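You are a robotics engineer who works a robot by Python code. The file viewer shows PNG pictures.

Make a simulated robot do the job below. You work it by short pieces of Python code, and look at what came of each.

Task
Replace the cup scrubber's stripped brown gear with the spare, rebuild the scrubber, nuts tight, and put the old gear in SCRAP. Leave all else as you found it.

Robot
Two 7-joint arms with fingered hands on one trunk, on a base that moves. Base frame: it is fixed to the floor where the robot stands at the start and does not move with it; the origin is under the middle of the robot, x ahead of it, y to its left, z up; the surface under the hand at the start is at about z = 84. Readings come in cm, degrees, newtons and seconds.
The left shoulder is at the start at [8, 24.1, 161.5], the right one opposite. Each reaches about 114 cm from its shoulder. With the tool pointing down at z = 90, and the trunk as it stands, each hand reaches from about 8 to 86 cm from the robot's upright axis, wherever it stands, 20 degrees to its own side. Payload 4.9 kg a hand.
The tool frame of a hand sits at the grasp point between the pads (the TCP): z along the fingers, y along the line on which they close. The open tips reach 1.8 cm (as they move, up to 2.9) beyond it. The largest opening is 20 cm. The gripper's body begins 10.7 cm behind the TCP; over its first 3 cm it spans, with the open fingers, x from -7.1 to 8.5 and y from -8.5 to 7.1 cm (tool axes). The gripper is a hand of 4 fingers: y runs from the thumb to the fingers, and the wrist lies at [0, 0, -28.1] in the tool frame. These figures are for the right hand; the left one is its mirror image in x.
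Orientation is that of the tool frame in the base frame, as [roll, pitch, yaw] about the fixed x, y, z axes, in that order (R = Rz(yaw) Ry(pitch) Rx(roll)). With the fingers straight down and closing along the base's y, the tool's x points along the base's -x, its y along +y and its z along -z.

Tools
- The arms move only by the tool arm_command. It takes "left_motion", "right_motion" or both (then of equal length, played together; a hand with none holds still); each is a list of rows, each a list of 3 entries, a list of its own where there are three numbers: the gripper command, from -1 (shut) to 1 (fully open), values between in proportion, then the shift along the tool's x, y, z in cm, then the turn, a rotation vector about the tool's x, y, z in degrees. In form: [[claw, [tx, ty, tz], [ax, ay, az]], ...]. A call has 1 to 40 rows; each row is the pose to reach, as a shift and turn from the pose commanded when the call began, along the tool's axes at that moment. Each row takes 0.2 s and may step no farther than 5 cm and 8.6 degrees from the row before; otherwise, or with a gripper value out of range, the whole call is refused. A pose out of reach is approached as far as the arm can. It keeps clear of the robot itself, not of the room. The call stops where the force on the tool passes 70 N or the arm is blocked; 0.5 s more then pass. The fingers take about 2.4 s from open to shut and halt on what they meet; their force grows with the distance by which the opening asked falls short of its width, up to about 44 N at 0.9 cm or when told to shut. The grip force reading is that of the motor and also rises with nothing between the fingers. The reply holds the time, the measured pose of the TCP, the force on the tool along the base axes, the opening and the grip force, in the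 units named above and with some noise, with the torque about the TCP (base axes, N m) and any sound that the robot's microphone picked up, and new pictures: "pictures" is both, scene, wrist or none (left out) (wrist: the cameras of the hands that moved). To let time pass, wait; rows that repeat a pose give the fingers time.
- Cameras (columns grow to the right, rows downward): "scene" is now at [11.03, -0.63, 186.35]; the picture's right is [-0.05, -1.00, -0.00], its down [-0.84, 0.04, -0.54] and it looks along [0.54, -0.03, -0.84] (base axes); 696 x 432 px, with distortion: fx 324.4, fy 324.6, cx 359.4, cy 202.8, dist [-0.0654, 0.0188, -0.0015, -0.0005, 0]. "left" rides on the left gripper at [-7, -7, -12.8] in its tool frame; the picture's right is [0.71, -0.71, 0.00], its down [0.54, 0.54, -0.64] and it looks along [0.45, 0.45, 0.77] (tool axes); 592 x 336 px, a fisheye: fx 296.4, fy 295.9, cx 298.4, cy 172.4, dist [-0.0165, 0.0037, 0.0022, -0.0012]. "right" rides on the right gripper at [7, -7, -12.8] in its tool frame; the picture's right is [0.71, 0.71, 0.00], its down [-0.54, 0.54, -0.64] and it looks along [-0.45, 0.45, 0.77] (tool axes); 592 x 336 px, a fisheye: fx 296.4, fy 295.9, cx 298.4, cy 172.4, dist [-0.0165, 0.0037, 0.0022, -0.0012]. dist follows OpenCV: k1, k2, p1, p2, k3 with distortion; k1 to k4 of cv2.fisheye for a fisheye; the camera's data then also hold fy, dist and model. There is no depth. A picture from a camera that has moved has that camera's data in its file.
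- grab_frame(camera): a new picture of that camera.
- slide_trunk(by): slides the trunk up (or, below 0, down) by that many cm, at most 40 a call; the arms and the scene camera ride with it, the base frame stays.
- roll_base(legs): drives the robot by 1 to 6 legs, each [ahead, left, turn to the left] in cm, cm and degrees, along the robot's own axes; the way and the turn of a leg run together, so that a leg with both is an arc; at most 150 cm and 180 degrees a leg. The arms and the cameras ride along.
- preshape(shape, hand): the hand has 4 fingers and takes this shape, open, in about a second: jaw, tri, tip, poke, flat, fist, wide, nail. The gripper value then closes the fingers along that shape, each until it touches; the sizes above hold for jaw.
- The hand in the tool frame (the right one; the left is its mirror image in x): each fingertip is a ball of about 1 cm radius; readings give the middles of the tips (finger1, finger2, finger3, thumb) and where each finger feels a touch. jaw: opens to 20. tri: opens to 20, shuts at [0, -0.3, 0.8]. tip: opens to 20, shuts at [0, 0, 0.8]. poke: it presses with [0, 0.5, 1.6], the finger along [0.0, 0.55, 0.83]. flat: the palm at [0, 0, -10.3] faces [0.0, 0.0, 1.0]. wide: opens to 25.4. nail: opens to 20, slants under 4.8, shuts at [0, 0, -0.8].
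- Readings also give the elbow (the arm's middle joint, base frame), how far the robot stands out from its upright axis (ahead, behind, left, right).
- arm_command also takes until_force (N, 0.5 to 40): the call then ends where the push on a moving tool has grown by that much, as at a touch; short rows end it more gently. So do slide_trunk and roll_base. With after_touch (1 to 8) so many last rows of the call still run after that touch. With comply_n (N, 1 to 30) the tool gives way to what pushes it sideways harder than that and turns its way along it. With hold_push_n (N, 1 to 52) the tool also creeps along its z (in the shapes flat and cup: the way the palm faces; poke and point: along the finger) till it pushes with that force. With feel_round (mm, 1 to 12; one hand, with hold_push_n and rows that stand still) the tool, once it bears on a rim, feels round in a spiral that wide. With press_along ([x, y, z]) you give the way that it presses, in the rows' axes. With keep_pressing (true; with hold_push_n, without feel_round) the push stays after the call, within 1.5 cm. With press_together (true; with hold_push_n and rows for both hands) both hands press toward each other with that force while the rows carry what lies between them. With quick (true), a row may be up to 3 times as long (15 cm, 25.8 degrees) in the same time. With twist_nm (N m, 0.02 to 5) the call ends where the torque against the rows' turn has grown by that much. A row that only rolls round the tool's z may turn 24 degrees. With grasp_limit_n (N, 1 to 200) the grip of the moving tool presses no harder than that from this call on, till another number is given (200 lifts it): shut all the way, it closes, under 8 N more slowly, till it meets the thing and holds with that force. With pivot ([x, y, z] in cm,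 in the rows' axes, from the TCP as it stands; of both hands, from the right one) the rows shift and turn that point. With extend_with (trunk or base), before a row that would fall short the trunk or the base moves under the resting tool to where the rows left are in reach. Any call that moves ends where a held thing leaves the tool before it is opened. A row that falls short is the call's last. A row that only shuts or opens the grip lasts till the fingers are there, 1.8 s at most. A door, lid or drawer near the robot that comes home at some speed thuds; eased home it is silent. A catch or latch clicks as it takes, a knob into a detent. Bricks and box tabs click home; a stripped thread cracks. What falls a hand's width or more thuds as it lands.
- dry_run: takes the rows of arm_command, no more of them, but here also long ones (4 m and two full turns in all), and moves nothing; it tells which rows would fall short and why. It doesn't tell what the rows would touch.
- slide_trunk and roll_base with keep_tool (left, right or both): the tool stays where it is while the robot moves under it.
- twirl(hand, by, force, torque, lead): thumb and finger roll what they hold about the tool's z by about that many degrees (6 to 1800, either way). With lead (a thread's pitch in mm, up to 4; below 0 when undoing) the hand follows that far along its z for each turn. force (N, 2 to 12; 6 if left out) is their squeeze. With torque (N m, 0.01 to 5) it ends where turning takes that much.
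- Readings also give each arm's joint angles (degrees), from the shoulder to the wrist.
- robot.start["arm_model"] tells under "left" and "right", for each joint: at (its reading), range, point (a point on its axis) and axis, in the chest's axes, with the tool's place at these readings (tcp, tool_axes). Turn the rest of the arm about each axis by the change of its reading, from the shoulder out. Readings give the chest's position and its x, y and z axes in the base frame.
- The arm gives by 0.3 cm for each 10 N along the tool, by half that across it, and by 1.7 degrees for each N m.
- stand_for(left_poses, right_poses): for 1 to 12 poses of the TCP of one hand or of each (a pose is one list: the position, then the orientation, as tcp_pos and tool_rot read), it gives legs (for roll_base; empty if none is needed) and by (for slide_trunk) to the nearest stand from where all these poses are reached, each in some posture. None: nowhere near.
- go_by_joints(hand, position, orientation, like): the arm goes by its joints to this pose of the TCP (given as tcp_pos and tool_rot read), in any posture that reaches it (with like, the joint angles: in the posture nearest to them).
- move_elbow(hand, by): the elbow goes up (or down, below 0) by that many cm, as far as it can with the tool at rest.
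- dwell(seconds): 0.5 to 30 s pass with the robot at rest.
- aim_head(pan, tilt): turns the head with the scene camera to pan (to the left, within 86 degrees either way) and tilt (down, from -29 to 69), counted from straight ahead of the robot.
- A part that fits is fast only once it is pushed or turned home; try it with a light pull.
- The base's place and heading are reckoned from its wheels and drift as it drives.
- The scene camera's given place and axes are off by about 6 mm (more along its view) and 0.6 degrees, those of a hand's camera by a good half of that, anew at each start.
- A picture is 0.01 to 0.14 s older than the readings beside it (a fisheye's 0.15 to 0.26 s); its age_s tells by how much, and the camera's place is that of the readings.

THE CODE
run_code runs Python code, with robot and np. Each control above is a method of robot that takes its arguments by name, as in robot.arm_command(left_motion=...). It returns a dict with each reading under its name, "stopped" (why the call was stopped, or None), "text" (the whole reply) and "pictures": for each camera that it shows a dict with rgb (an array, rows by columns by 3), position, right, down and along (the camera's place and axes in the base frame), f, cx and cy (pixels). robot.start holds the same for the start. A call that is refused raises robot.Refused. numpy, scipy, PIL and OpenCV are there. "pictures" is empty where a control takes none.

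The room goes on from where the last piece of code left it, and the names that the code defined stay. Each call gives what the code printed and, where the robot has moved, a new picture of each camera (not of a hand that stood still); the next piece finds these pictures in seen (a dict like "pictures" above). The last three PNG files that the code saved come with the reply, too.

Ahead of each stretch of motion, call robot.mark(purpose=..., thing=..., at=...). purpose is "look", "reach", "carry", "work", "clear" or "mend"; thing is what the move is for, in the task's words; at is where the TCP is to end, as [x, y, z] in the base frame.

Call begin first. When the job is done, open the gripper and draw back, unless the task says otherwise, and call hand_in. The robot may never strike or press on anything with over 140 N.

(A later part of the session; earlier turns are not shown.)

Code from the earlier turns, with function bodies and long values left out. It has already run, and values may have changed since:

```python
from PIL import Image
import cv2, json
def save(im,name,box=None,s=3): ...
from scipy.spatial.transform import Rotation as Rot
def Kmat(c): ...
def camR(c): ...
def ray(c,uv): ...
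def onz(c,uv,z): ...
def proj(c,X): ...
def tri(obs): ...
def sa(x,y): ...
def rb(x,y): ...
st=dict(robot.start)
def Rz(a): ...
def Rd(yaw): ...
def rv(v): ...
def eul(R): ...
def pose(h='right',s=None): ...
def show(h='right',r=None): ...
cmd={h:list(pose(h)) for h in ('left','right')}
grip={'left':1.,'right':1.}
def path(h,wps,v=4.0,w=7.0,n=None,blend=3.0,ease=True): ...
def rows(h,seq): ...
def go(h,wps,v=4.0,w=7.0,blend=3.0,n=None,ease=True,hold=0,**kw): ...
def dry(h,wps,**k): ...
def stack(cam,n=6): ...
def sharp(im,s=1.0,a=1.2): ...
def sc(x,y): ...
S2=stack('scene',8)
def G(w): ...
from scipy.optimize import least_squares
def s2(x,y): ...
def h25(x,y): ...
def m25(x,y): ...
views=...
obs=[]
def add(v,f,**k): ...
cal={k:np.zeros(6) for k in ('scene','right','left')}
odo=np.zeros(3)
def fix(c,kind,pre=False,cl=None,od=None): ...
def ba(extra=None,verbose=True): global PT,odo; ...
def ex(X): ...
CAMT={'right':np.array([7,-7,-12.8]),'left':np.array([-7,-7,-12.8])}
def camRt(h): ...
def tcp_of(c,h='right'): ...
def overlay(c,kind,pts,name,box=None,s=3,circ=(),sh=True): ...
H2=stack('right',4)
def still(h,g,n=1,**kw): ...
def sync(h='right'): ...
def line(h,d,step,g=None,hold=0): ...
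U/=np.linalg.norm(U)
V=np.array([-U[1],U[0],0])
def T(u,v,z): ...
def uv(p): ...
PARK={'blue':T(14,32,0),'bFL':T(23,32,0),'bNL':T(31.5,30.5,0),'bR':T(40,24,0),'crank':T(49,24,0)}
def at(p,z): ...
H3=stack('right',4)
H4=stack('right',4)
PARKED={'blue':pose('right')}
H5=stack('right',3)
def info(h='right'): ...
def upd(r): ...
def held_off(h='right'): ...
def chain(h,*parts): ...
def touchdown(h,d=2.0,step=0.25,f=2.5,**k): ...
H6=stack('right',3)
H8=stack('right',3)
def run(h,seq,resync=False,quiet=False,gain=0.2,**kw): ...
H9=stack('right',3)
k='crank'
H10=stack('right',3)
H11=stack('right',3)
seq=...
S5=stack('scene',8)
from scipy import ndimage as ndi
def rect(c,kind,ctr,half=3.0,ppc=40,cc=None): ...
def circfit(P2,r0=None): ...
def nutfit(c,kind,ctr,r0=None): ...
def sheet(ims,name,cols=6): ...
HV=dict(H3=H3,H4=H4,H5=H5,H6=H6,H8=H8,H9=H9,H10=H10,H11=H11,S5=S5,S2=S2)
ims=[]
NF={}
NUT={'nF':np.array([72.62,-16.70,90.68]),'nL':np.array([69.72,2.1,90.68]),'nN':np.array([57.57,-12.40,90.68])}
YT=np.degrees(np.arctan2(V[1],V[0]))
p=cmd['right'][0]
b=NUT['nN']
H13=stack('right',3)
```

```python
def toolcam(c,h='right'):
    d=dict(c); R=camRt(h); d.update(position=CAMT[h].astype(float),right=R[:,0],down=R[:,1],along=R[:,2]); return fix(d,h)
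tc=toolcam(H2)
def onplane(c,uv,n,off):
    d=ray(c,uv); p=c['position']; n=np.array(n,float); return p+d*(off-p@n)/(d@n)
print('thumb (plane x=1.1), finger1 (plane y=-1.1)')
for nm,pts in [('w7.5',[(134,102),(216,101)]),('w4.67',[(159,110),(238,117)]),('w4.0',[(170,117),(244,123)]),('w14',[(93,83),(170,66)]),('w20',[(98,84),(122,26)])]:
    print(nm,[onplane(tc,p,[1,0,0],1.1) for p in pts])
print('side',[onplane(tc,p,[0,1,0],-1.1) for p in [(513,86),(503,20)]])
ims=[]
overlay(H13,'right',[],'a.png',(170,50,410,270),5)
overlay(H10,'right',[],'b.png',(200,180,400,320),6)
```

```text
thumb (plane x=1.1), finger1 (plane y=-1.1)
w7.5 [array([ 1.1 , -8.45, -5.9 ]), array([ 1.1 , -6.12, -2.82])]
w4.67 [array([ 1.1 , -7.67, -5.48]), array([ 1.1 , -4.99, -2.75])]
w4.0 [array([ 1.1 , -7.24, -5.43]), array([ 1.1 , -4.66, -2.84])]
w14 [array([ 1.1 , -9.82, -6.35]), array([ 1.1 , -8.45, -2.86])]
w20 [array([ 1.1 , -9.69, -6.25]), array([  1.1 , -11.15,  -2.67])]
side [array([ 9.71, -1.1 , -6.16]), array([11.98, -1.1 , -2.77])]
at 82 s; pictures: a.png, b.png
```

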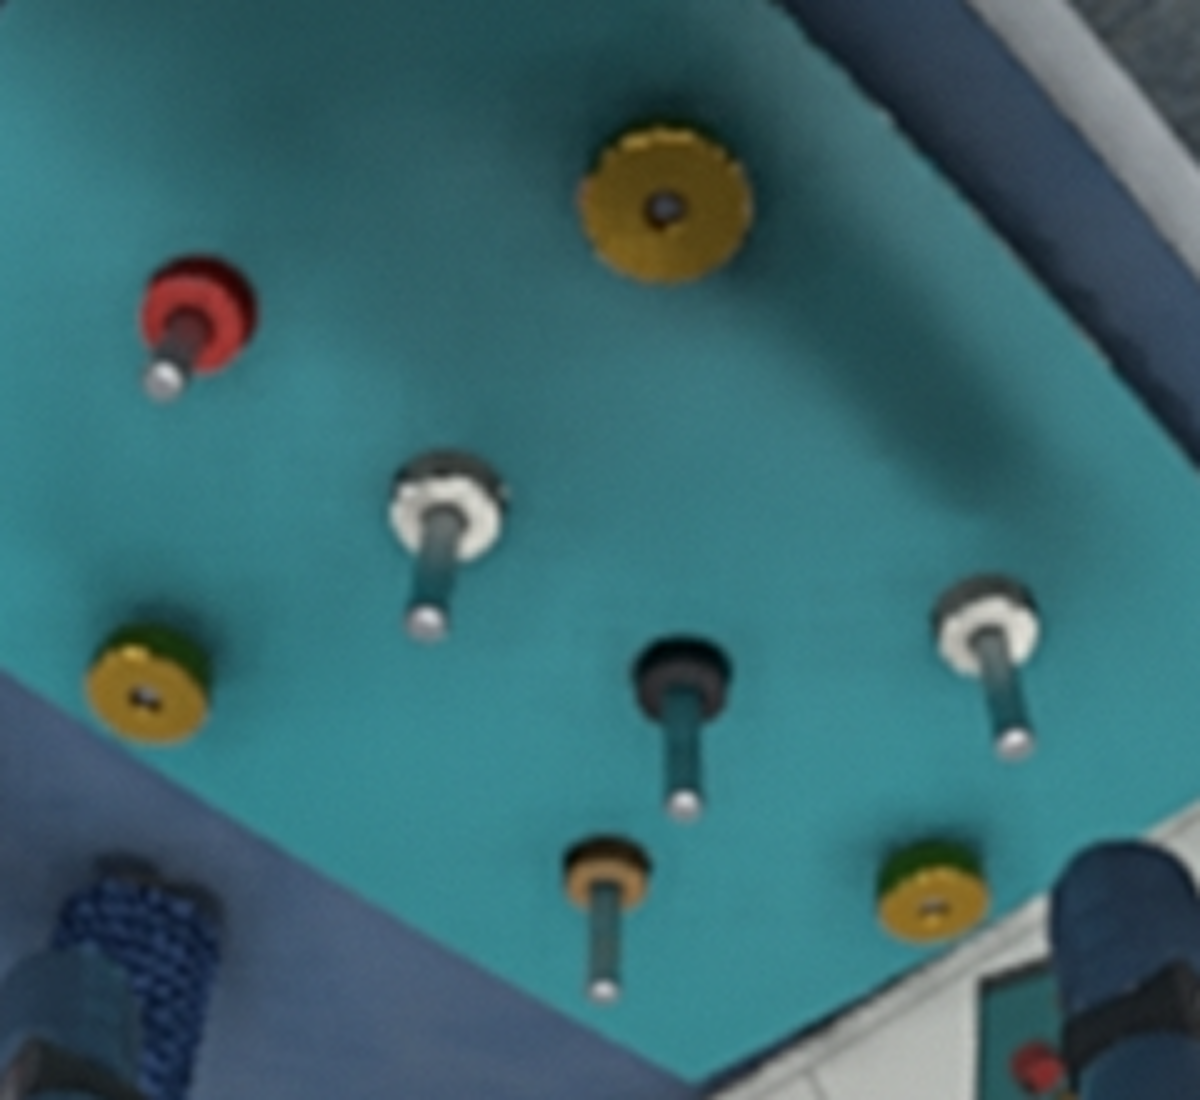

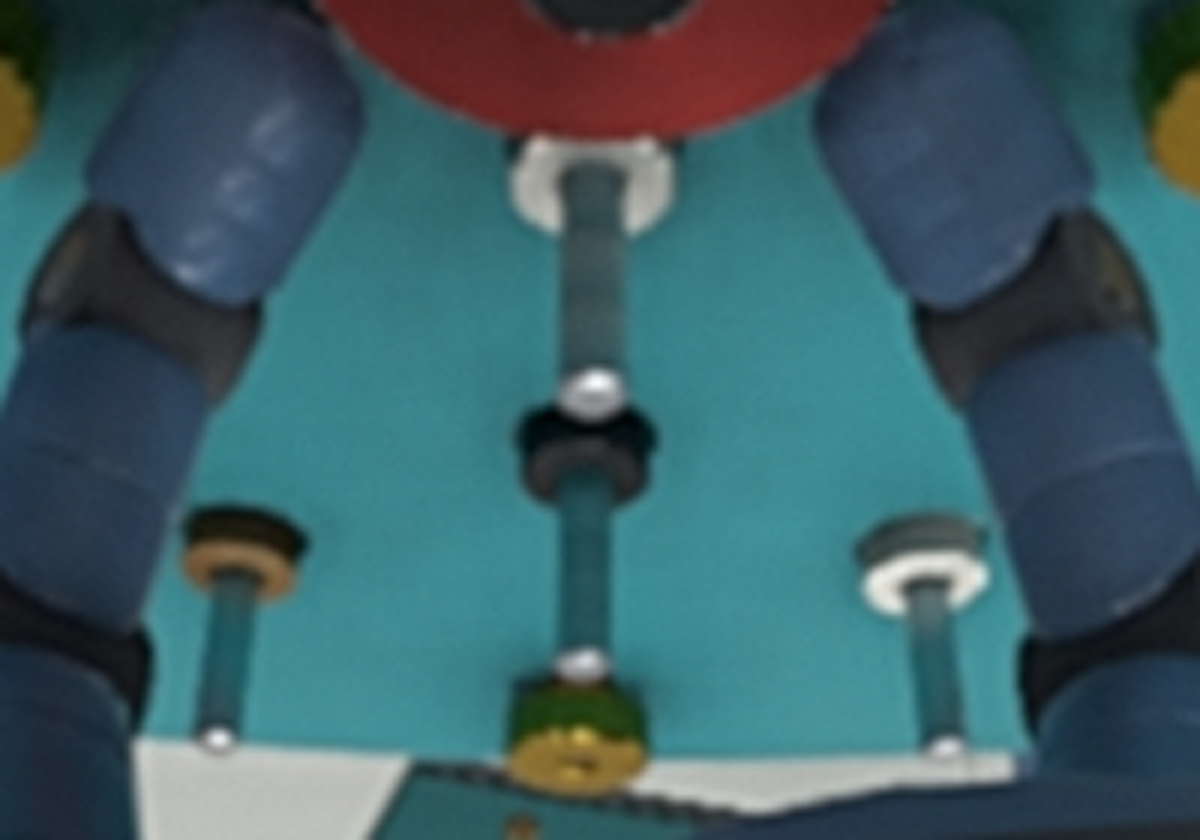

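```python
def bx(x0,y0,s): return lambda x,y:(x0+(x+.5)/s-.5,y0+(y+.5)/s-.5)
for k_,v_ in dict(H3=H3,H4=H4,H5=H5,H6=H6,H8=H8,H10=H10,H13=H13).items(): views[k_]=(v_,'right',False)
views['S5']=(S5,'scene',False)
add('H13',bx(170,50,5),pC=(164,380),pR=(427,622),pB=(684,803),pFL=(603,990),pNL=(1014,742),hC=(192,322),hR=(446,515),hB=(683,685),hFL=(607,882),hNL=(987,636),nN=(666,204),nF=(146,695),nL=(933,906))
add('H10',bx(200,180,6),pR=(593,392),pB=(583,664),pFL=(217,738),pNL=(944,746),hR=(593,178),hB=(586,470),hFL=(240,570),hNL=(926,585),nL=(577,762))
add('H10',bx(100,0,3),cFR=(49,142),cNR=(1160,161))
add('S5',bx(295,195,10),pFL=(411,214),pB=(463,389),pNL=(314,526),pR=(663,426),pC=(854,485),hFL=(416,260),hB=(468,432),hNL=(325,564),hR=(664,470),hC=(853,510),cNL=(12,665),cFL=(217,89),cFR=(1100,262),cNR=(988,884))
add('H3',bx(400,0,5),pB=(573,693),hB=(492,605))
add('H8',bx(100,0,3),pB=(347,204),hB=(380,168))
add('H5',bx(150,0,3),hB=(682,185))
for (v,n),o in NF.items():
    if v in ('H3','H4','H5','H6','H8','H10','S5') and o[2]<0.05: obs.append((v,n,proj(fix(HV[v],'scene' if v[0]=='S' else 'right'),o[0])))
VO={}
def ba(extra=None,verbose=True):
    global odo,PT,VO
    names=sorted({o[1] for o in obs if sum(q[1]==o[1] for q in obs)>1}); ob=[o for o in obs if o[1] in names]
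    X0=[tri([(fix(*views[v]),uv) for v,m,uv in ob if m==n])[0] for n in names]
    vn=sorted({o[0] for o in ob}); nv=len(vn)
    def un(x): return {'scene':x[:6],'right':x[6:12],'left':x[12:18]},x[18:21],dict(zip(vn,x[21:21+6*nv].reshape(-1,6))),dict(zip(names,x[21+6*nv:].reshape(-1,3)))
    grp={v:[o for o in ob if o[0]==v] for v in vn}
    def cams(cl,od,vo):
        return {v:fix(*views[v],{views[v][1]:cl[views[v][1]]+vo[v]},od) for v in vn}
    def f(x):
        cl,od,vo,X=un(x); cs=cams(cl,od,vo); res=[]
        for v in vn:
            oo=grp[v]
            res.append(((proj(cs[v],[X[o[1]] for o in oo])-np.array([o[2] for o in oo]))/(0.3 if views[v][1]=='scene' else 0.5)).ravel())
            res.append(vo[v]/[.1,.1,.1,.08,.08,.08])
        res+= [x[:6]/[.4,.4,.8,.4,.4,.4],x[6:12]/[.25,.25,.4,.25,.25,.25],x[12:18]/[.25,.25,.4,.25,.25,.25],x[18:21]/[.3,.3,.3]]
        if extra: res.append(np.array(extra(X)))
        return np.concatenate(res)
    s=least_squares(f,np.r_[cal['scene'],cal['right'],cal['left'],odo,np.zeros(6*nv),np.ravel(X0)],loss='soft_l1',f_scale=2,max_nfev=30)
    cl,odo,VO,PT=un(s.x); cal.update(cl); cs=cams(cl,odo,VO)
    if verbose:
        print('cal',cal,'odo',odo,'cost',s.cost)
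        for n in names: print(n,PT[n],uv(PT[n]),max(np.abs(proj(cs[v],PT[n])-q).max() for v,m,q in ob if m==n).round(1))
        for v in vn: print(v,VO[v])
def ex(X):
    r=[]
    for g in [('cNL','cFL','cFR','cNR'),('bNL','bFL','bR'),('nL','nF','nN'),('pB','pR','pFL','pNL'),('hB','hR','hFL','hNL','hC')]: r+=list(np.diff([X[k][2] for k in g])/0.03)
    for k in ('B','R','FL','NL','C'): r+=list((X['p'+k]-X['h'+k])[:2]/0.03)
    for k,t in [('B',(67.46,-6.51)),('FL',(73.5,-4.56)),('R',(65.43,-12.67)),('NL',(62.8,-1.57)),('C',(63.72,-18.64))]: r+=list((X['p'+k][:2]-t)/0.15)
    return r
ba(ex)
```

```text
cal {'scene': array([-0.16,  0.23,  1.19, -0.29, -0.26,  0.17]), 'right': array([-0.03,  0.17, -0.12,  0.27, -0.06, -0.24]), 'left': array([-0., -0.,  0.,  0.,  0., -0.])} odo [-0.07  0.08  0.07] cost 51.66991390425895
bFL [73.67 -4.77 99.61] [ 8.73 16.79 99.61] 0.7
bNL [62.83 -1.75 99.59] [ 8.79  5.54 99.59] 0.8
bR [ 65.52 -12.69  99.61] [18.58 11.11 99.61] 0.4
blue [ 67.28  -6.37 103.48] [ 12.02  11.08 103.48] 0.3
cFL [81.31  2.24 89.04] [-0.09 22.23 89.04] 0.4
cFR [ 72.68 -27.76  89.04] [31.12 22.11 89.04] 0.2
cNL [59.84  8.29 89.05] [-0.05 -0.08 89.05] 0.8
cNR [ 51.4  -21.81  89.04] [31.2   0.01 89.04] 0.4
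crank [ 63.83 -18.63  91.91] [24.75 11.1  91.91] 0.4
hB [67.26 -6.34 89.55] [12.   11.06 89.55] 1.7
hC [ 63.76 -18.65  89.64] [24.79 11.04 89.64] 0.3
hFL [73.66 -4.73 89.6 ] [ 8.7  16.77 89.6 ] 0.2
hNL [62.7  -1.6  89.63] [ 8.68  5.38 89.63] 0.6
hR [ 65.49 -12.67  89.58] [18.56 11.08 89.58] 0.2
nF [ 72.46 -16.66  90.45] [20.51 18.87 90.45] 0.6
nL [69.66  2.08 90.46] [ 3.24 11.07 90.46] 0.9
nN [ 57.44 -12.41  90.45] [20.52  3.25 90.45] 0.3
pB [67.27 -6.36 92.83] [12.02 11.06 92.83] 0.4
pC [ 63.76 -18.64  91.67] [24.79 11.04 91.67] 0.3
pFL [73.66 -4.73 92.81] [ 8.7  16.77 92.81] 0.3
pNL [62.7 -1.6 92.8] [ 8.68  5.38 92.8 ] 0.4
pR [ 65.49 -12.66  92.82] [18.56 11.07 92.82] 0.2
H1 [ 0.    0.08 -0.   -0.02 -0.02  0.  ]
H10 [ 0.08 -0.08  0.05  0.03  0.   -0.01]
H13 [ 0.01 -0.07  0.08  0.03 -0.01 -0.01]
H3 [ 0.06  0.09 -0.13 -0.02  0.04  0.04]
H4 [-0.05 -0.01  0.04 -0.   -0.02 -0.01]
H5 [-0.08 -0.09 -0.    0.02 -0.02 -0.01]
H6 [-0.   -0.01  0.03  0.01  0.   -0.01]
H8 [-0.03  0.13 -0.09 -0.02 -0.01 -0.01]
M1 [ 0.03 -0.02  0.01  0.    0.01 -0.  ]
R0 [-0.02  0.02 -0.   -0.    0.01 -0.01]
S1 [-0.01  0.   -0.   -0.01  0.01  0.02]
S2 [ 0.    0.02  0.04 -0.01 -0.    0.04]
S5 [ 0.   -0.01 -0.02  0.   -0.02 -0.06]
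at 82 s; pictures: none, as the robot has not moved
```

```python
b=PT['nN']
r=go('right',[(at(b,95.5),None,G(5.0)),(at(b,91.8),None,G(4.2))],v=3,blend=1.5,hold=1); info()
H14=stack('right',3)
def relnut(c,ztop,guess,h='right',pose_=None):
    """nut centre using the commanded tool pose and the calibrated mount"""
    p,R=pose_ or cmd[h]; d=dict(c); Rc=R@camRt(h); d.update(position=p+R@CAMT[h],right=Rc[:,0],down=Rc[:,1],along=Rc[:,2])
    return nutfit(d,h,at(guess,ztop))
def bycmd(c,h='right',pose_=None):
    p,R=pose_ or cmd[h]; d=dict(c); Rc=R@camRt(h); d.update(position=p+R@CAMT[h],right=Rc[:,0],down=Rc[:,1],along=Rc[:,2]); return d
o,im=relnut(H14,90.45,b); print(o,o[0]-cmd['right'][0])
overlay(bycmd(H14),'right',[b],'a.png',(200,60,400,240),5,circ=[(b,1.37)])
```

```text
resid [ 0.   -0.01 -0.09] cam [ 0.14  0.01 -0.03]
t 84.2 stop None |pos [57.44, -12.42, 91.71] rot [-179.9, 0.2, 164.2] F [-0.9, -0.2, 0.8] T [0.02, 0.0, 0.02] w 4.86 g 5.6
  mean None tips [[14.65, -0.02, -1.32], [0.01, 3.17, 0.75], [-14.57, -0.04, -1.22], [0.01, -3.76, 0.78]] touch None []
(array([ 57.43, -12.52,  90.45]), np.float64(1.3802848651054773), np.float64(0.016810225099336495)) [-0.02 -0.11 -1.34]
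at 84 s; pictures: scene, right, a.png
```

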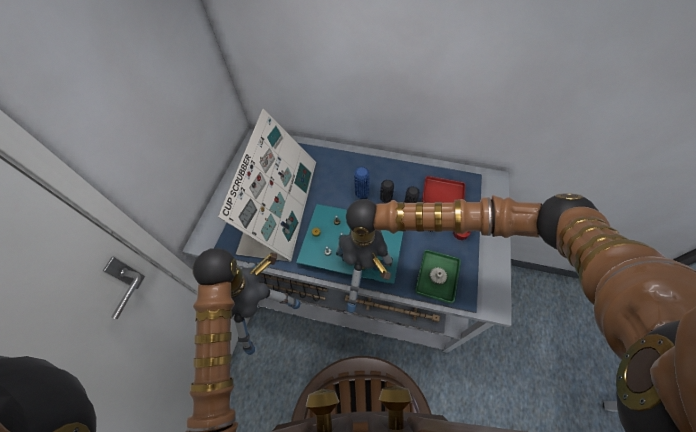

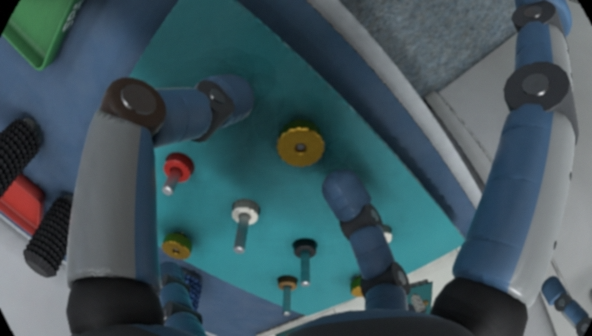

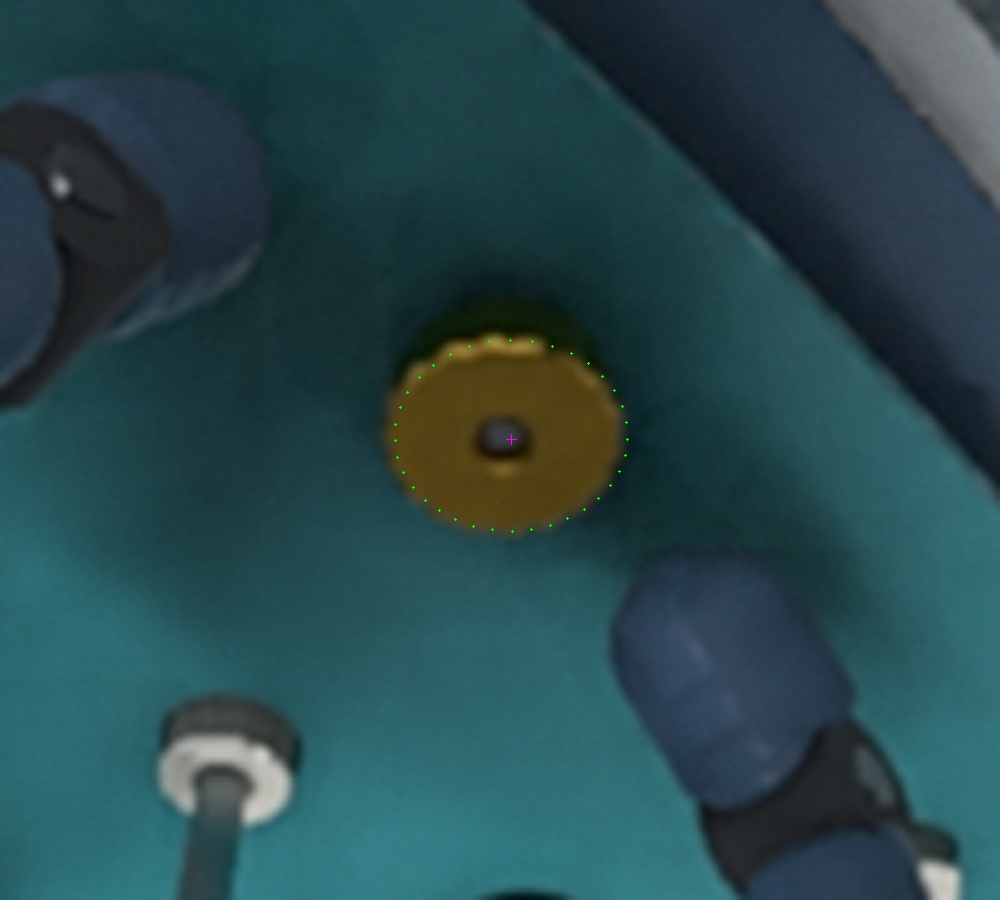

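```python
r=run('right',line('right',[0,-0.06,91.0-cmd['right'][0][2]],0.25,g=G(3.8),hold=2),until_force=3); info()
```

```text
t 85.8 stop stopped in row 5 (right hand): the force on the tool changed by as much as was asked; the commanded pose now lies on the row's line, as far along as the tool got |pos [57.28, -12.52, 91.06] rot [-179.9, 0.2, 164.2] F [0.3, -0.6, -0.6] T [0.02, 0.0, 0.0] w 3.82 g 0.1
  mean None tips [[14.65, -0.02, -1.32], [0.0, 3.09, 0.95], [-14.57, -0.04, -1.22], [0.05, -2.87, 0.77]] touch None []
at 86 s; pictures: scene, right
```

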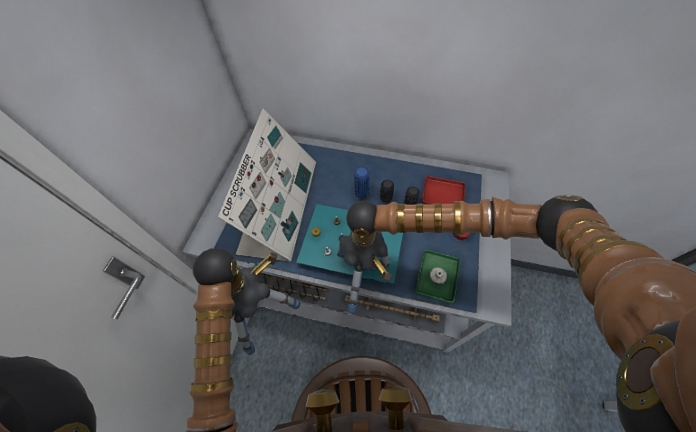

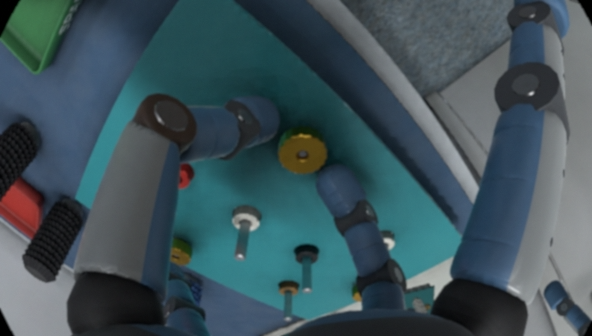

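```python
H15=stack('right',3); P15=(cmd['right'][0].copy(),cmd['right'][1]); print(P15[0])
robot.mark(purpose='work',thing='near nut (unscrew)',at=(cmd['right'][0]+[0,0,1.2]).tolist())
r=upd(robot.twirl(hand='right',by=-360,force=8,lead=-1.0))
def rt(r,h='right'): print('\n'.join(l for l in r['text'].split('\n') if not l.startswith(('left' if h=='right' else 'right','trunk','robot x','stands','chest','head'))))
rt(r)
H16=stack('right',3)
save(np.hstack([sharp(H15['rgbf'])[70:240,210:390],sharp(H16['rgbf'])[70:240,210:390]]),'a.png',None,4)
```

```text
[ 57.45 -12.47  91.  ]
time: 130.1
right_tcp_pos: [57.22, -12.23, 92.32]
right_tool_rot: [-179.8, 0.5, -157.4]
right_contact_force: [0.8, -0.2, 2.2]
right_ft_torque: [-0.07, -0.02, 0.0]
right_width: 0.21
right_grasp_force: 4.9
right_shape: tip
right_fingertips: [[14.65, -0.02, -1.32], [-0.07, 0.8, 0.76], [-14.57, -0.04, -1.22], [0.03, -1.28, 0.75]]
right_touch: [-, -, -, [-0.23, -1.38, 1.87]]
right_joint angles: [33.5, 54.5, -117.6, 100.8, 47.7, -75.0, -30.4]
right_elbow: [48.11, -50.37, 133.76]
fingers rolled: -216.0
strokes: 5
stopped: the grip shut on nothing
at 130 s; pictures: scene, right, a.png
```

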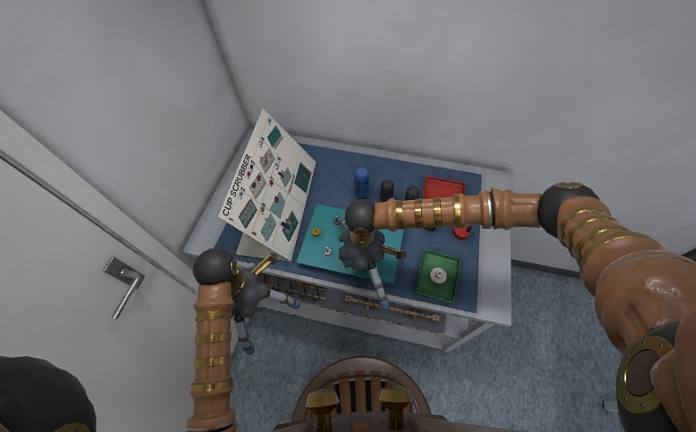

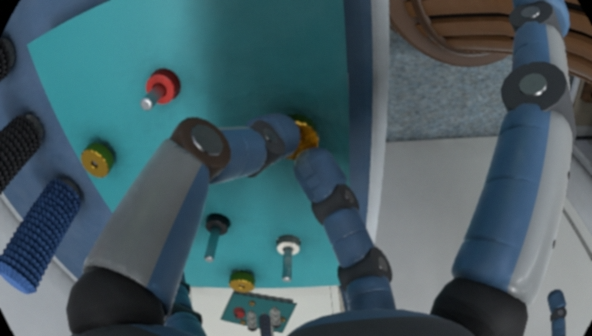

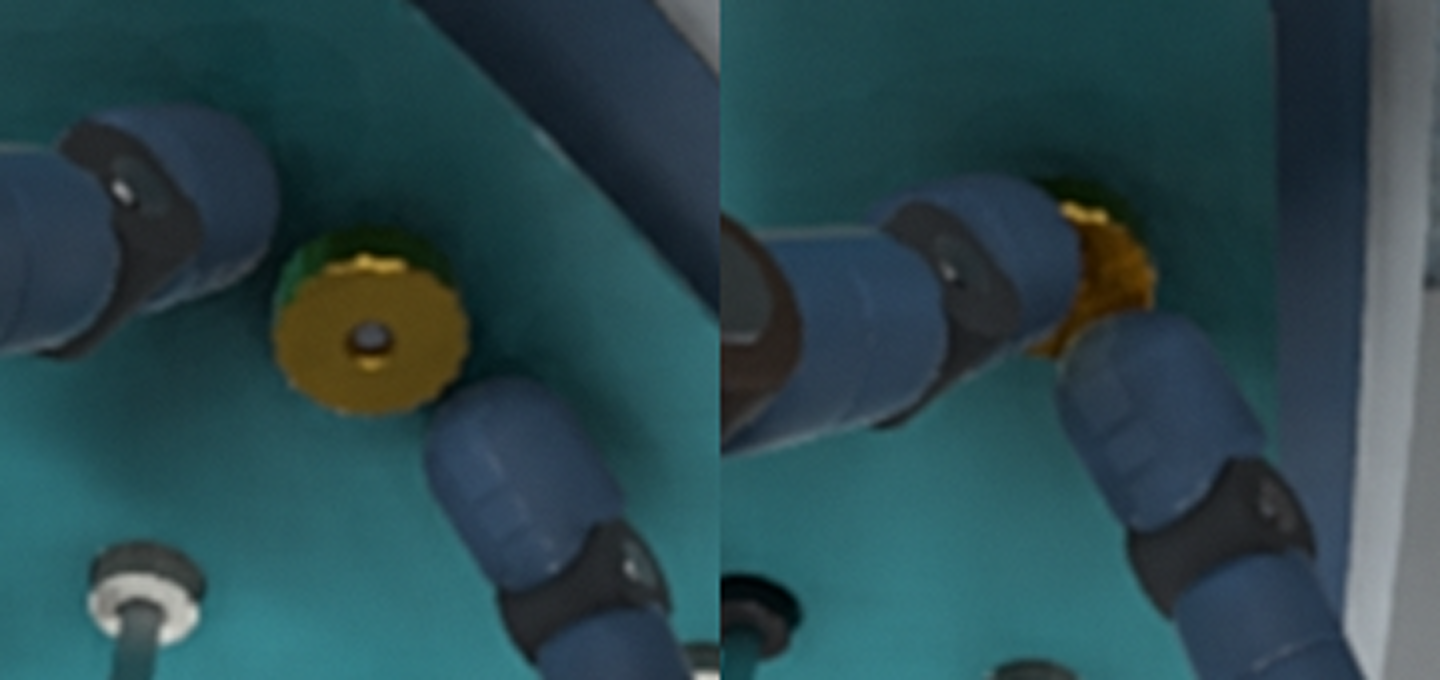

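```python
sync(); grip['right']=G(0.2)
def yaw_of(R): return np.degrees(np.arctan2(-R[1,0],-R[0,0]))
y0=yaw_of(cmd['right'][1]); print(y0)
robot.mark(purpose='mend',thing='near nut (new grip with four fingers)',at=at(PT['nN'],96).tolist())
r=go('right',[(at(PT['nN'],96),Rd(y0),G(3))],v=2.5,blend=1,gain=0.5)
r=upd(robot.preshape(shape='jaw',hand='right')); grip['right']=1.; show(); info()
H17=stack('right',4)
o,im=relnut(H17,90.45,PT['nN']); print(o)
overlay(bycmd(H17),'right',[PT[k] for k in ('nN','pC','pR','pB','pNL','pFL','nF','nL')],'a.png',(60,20,400,300),4,circ=[(PT['nN'],1.37)])
print(st['right_joint angles'],st['right_elbow'])
```

```text
22.600000000000005
  resid [-0.08  0.05 -0.15] cam [-0.17  0.05 -0.03]
t 131.2 stop None |pos [57.36, -12.36, 95.85] rot [-180.0, -0.1, -157.4] F [-0.6, -0.1, -0.1] T [0.01, 0.01, 0.01] w 2.9 g 0.0
t 132.1 stop None |pos [57.36, -12.36, 95.86] rot [-180.0, -0.1, -157.4] F [0.0, 0.8, -0.3] T [-0.02, -0.01, 0.05] w 18.73 g 0.1
  mean None tips [[10.95, 0.04, 0.63], [0.04, 10.82, 0.91], [-10.99, -0.01, 0.72], [0.05, -11.01, 0.83]] touch None []
(array([ 57.54, -12.46,  90.45]), np.float64(1.3751105819941625), np.float64(0.020331251127475247))
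[34.4, 56.6, -115.7, 104.9, 50.1, -78.2, -29.9] [49.2, -51.46, 135.19]
at 132 s; pictures: scene, right, a.png
```

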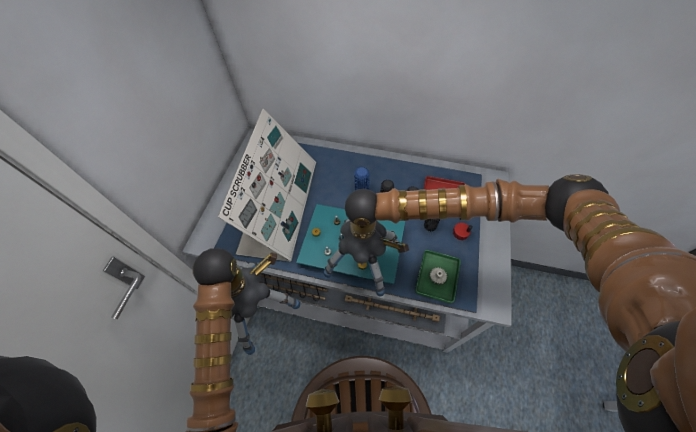

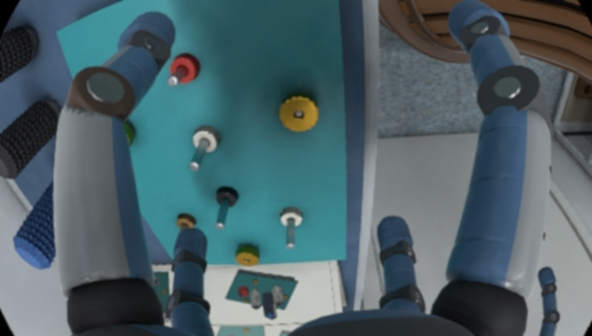

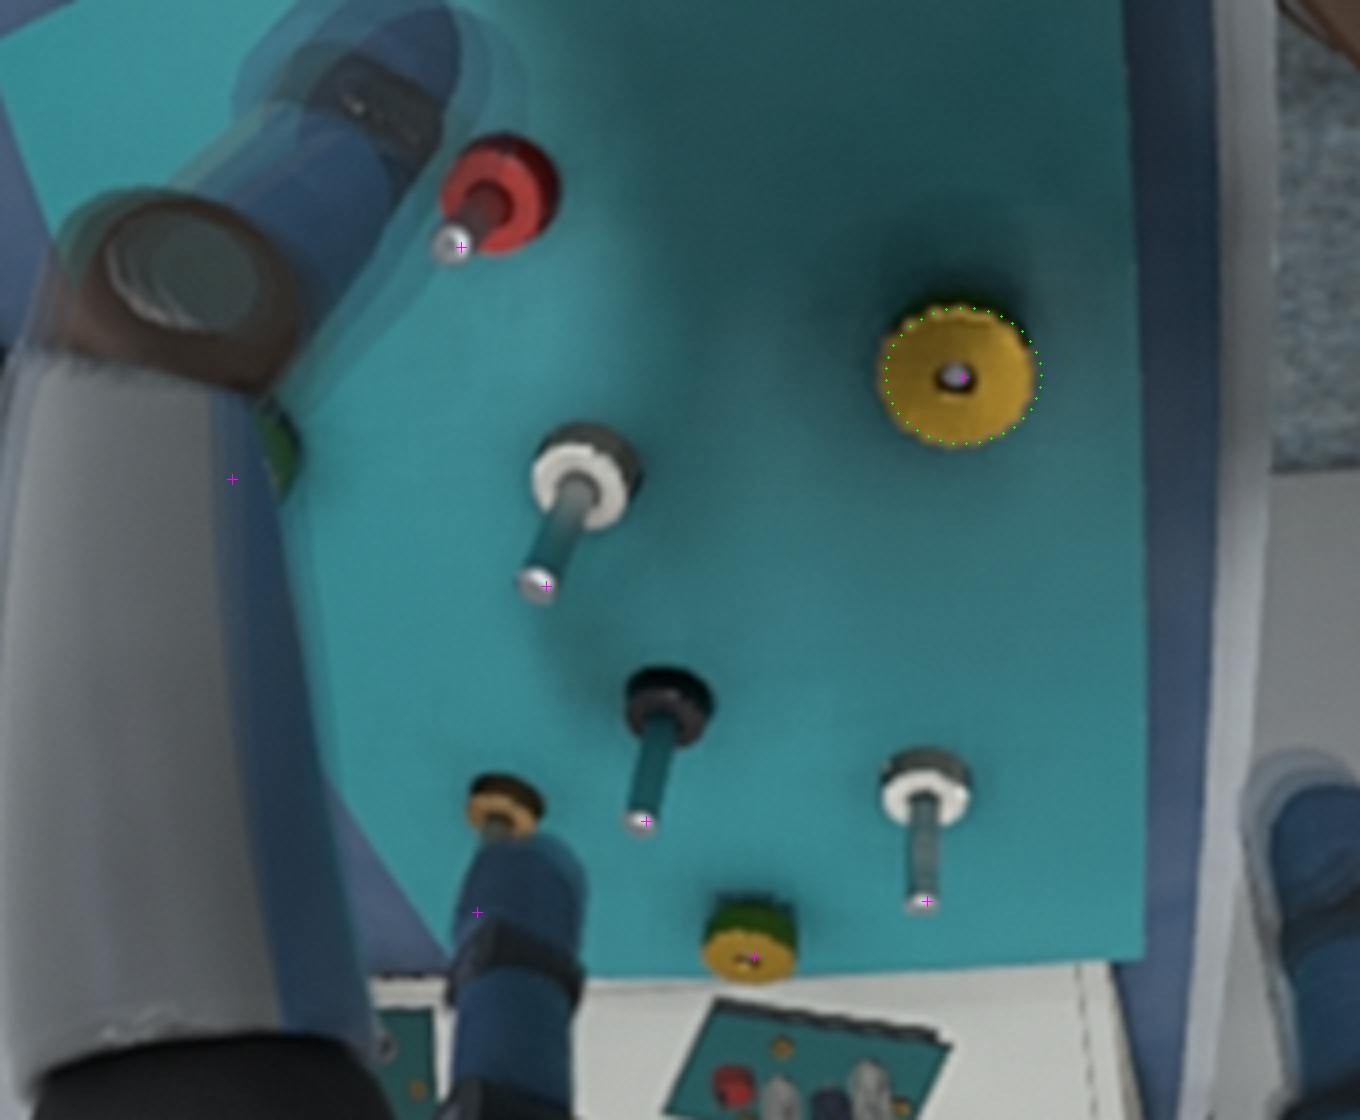

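```python
b=np.array([57.47,-12.45,90.45])
robot.mark(purpose='reach',thing='near nut',at=at(b,91.05).tolist())
r=go('right',[(at(b,95.0),Rd(-85),G(4.6)),(at(b,91.15),Rd(-140),G(4.0))],v=3,w=8.2,blend=0.8,hold=1,gain=0.3); info()
print(st['right_joint angles'])
H18=stack('right',3)
o,im=relnut(H18,90.45,b); print(o,o[0]-cmd['right'][0])
overlay(bycmd(H18),'right',[b],'a.png',(200,60,400,240),5,circ=[(b,1.37)])
```

```text
resid [ 0.04  0.19 -0.1 ] cam [ 0.1  -0.14  0.07]
t 137.0 stop None |pos [57.51, -12.26, 91.05] rot [-179.6, 0.1, 40.2] F [0.1, -0.2, 0.4] T [-0.01, 0.02, 0.0] w 4.02 g 0.1
  mean None tips [[2.92, -0.01, 0.81], [-0.01, 2.94, 0.73], [-2.9, 0.01, 0.83], [0.08, -2.99, 0.8]] touch None []
[53.6, 13.3, -93.9, 98.6, 13.6, -97.5, 92.1]
(array([ 57.22, -12.43,  90.45]), np.float64(1.3754839016908478), np.float64(0.017026273394636027)) [-0.27  0.02 -0.69]
at 137 s; pictures: scene, right, a.png
```

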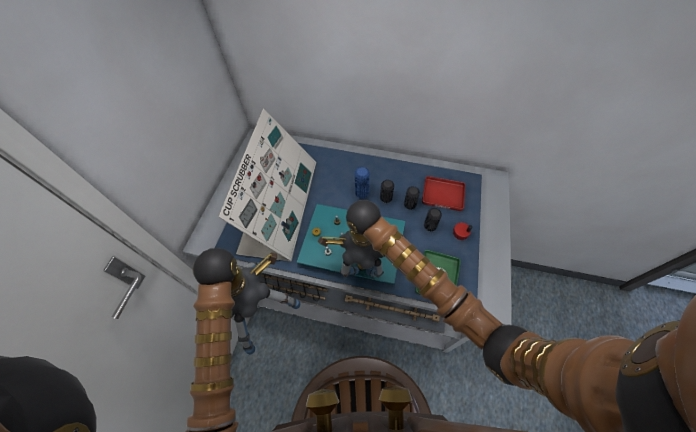

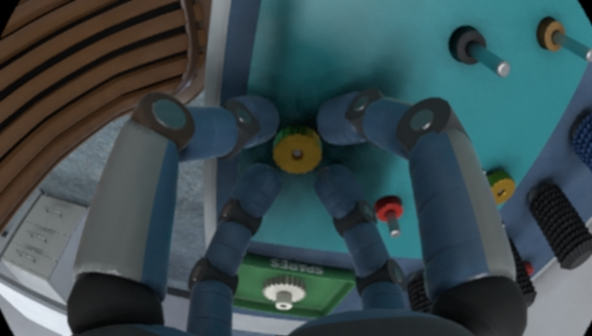

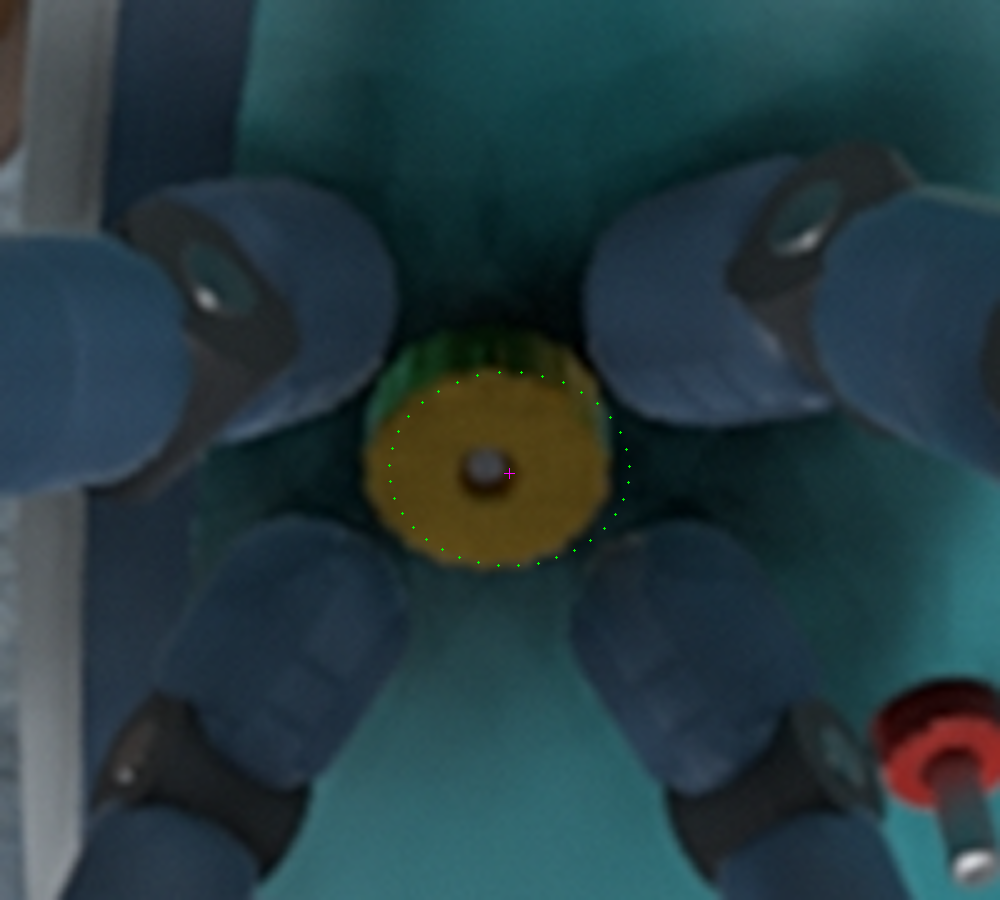

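```python
def roll(h,angs,gs=None,dzs=None,**kw):
    """pure rolls about the tool z; angs in degrees of yaw (CCW from above positive), dzs up positive"""
    p,R=cmd[h]; n=len(angs); gs=gs if gs is not None else [grip[h]]*n; dzs=dzs if dzs is not None else [0]*n
    kw.setdefault('pictures','wrist')
    r=upd(robot.arm_command(**{h+'_motion':[[float(g),[0,0,-float(d)],[0,0,-float(a)]] for a,g,d in zip(angs,gs,dzs)]},**kw))
    grip[h]=gs[-1]
    if r['stopped'] or 'hold_push_n' in kw:
        pm,Rm=pose(h); a=Rot.from_matrix(R.T@Rm).as_matrix(); an=np.degrees(np.arctan2(a[1,0],a[0,0]))
        if not r['stopped']: an=-angs[-1]
        cmd[h]=[np.array([p[0],p[1],pm[2]]),R@Rz(an)]
    else: cmd[h]=[p-R[:,2]*dzs[-1],R@Rz(-angs[-1])]
    show(h); return r
cmd['right'][0]=cmd['right'][0]
r=run('right',line('right',[-0.05,0,-0.05],1,g=G(4.0))+[(cmd['right'][0]+[-0.05,0,-0.05],cmd['right'][1],-1)]*2,grasp_limit_n=25); info()
robot.mark(purpose='work',thing='near nut (unscrew)',at=(cmd['right'][0]+[0,0,1.2]).tolist())
H19=stack('right',3)
r=roll('right',list(np.arange(1,9)*4.0),twist_nm=0.6); info(); print(st['right_joint angles'])
H20=stack('right',3)
save(np.hstack([sharp(H19['rgbf'])[90:220,230:370],sharp(H20['rgbf'])[90:220,230:370]]),'a.png',None,5)
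```

```text
t 138.6 stop None |pos [57.43, -12.41, 90.93] rot [-179.7, 0.1, 40.3] F [-1.8, 1.2, 0.4] T [-0.02, 0.05, -0.07] w 2.41 g 24.5
  mean [-0.71, 0.52, 0.63] tips [[1.99, -0.14, 0.74], [0.01, 1.87, 0.68], [-1.98, 0.06, 0.72], [0.04, -1.98, 0.69]] touch [[1.35, -0.25, 0.72], [0.17, 1.32, 0.66], [-1.25, 0.21, 0.65], [-0.02, -1.48, 0.72]] []
t 140.6 stop None |pos [57.39, -12.3, 91.01] rot [-179.8, 0.2, 72.2] F [-0.1, 1.5, -0.7] T [-0.02, -0.01, -0.02] w 2.4 g 25.2
  mean None tips [[1.9, 0.14, 0.62], [-0.07, 1.88, 0.77], [-2.07, -0.26, 0.72], [0.04, -1.98, 0.69]] touch [[1.36, -0.1, 0.68], [0.11, 1.22, 0.74], [-1.34, -0.02, 0.65], [-0.08, -1.5, 0.71]] []
[50.0, 22.2, -99.3, 98.5, 21.9, -94.4, 69.5]
at 141 s; pictures: scene, right, a.png
```

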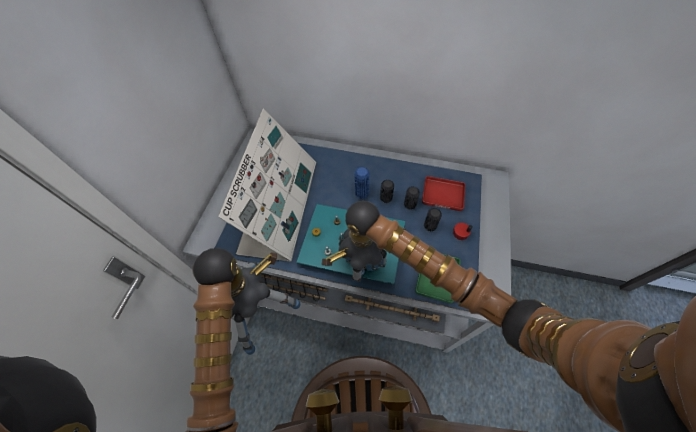

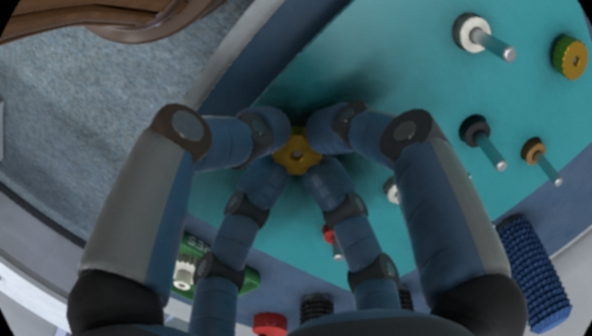

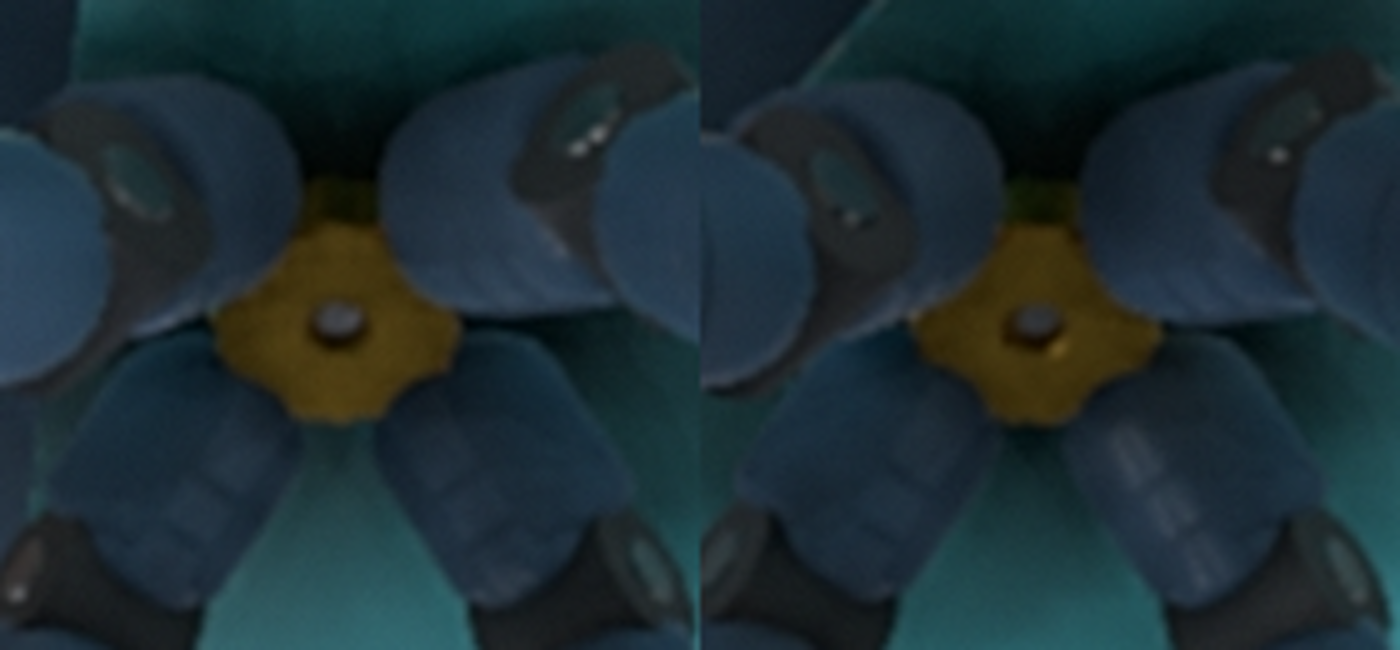

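```python
a=[10,25,45,65,85,105,125,145,165,185,205,220,230,230,230]
r=roll('right',a,twist_nm=0.6); info(); print(st['right_joint angles'],st['right_elbow']); rt(r)
H21=stack('right',3)
save(np.hstack([sharp(H19['rgbf'])[90:220,230:370],sharp(H21['rgbf'])[90:220,230:370]]),'a.png',None,5)
```

```text
t 143.7 stop None |pos [57.5, -12.43, 91.08] rot [180.0, 0.0, -57.8] F [-2.6, 2.0, -0.9] T [0.06, 0.04, -0.04] w 2.32 g 25.3
  mean [-2.41, 1.94, 0.18] tips [[1.87, 0.03, 0.82], [-0.07, 1.88, 0.77], [-1.97, 0.09, 0.69], [0.04, -1.98, 0.69]] touch [[1.28, -0.12, 0.68], [0.04, 1.33, 0.76], [-1.23, 0.05, 0.74], [-0.15, -1.36, 0.66]] []
[18.9, 72.4, -132.7, 98.9, 60.1, -53.7, -115.1] [57.29, -44.64, 145.14]
time: 143.7
right_tcp_pos: [57.5, -12.43, 91.08]
right_tool_rot: [180.0, 0.0, -57.8]
right_contact_force: [-2.6, 2.0, -0.9]
right_mean force: [-2.41, 1.94, 0.18]
right_ft_torque: [0.06, 0.04, -0.04]
right_width: 2.32
right_grasp_force: 25.3
right_shape: jaw
right_fingertips: [[1.87, 0.03, 0.82], [-0.07, 1.88, 0.77], [-1.97, 0.09, 0.69], [0.04, -1.98, 0.69]]
right_touch: [[1.28, -0.12, 0.68], [0.04, 1.33, 0.76], [-1.23, 0.05, 0.74], [-0.15, -1.36, 0.66]]
right_joint angles: [18.9, 72.4, -132.7, 98.9, 60.1, -53.7, -115.1]
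right_elbow: [57.29, -44.64, 145.14]
right joints allow a turn about the tool's z of: [350.0, -70.0]
at 144 s; pictures: scene, right, a.png
```

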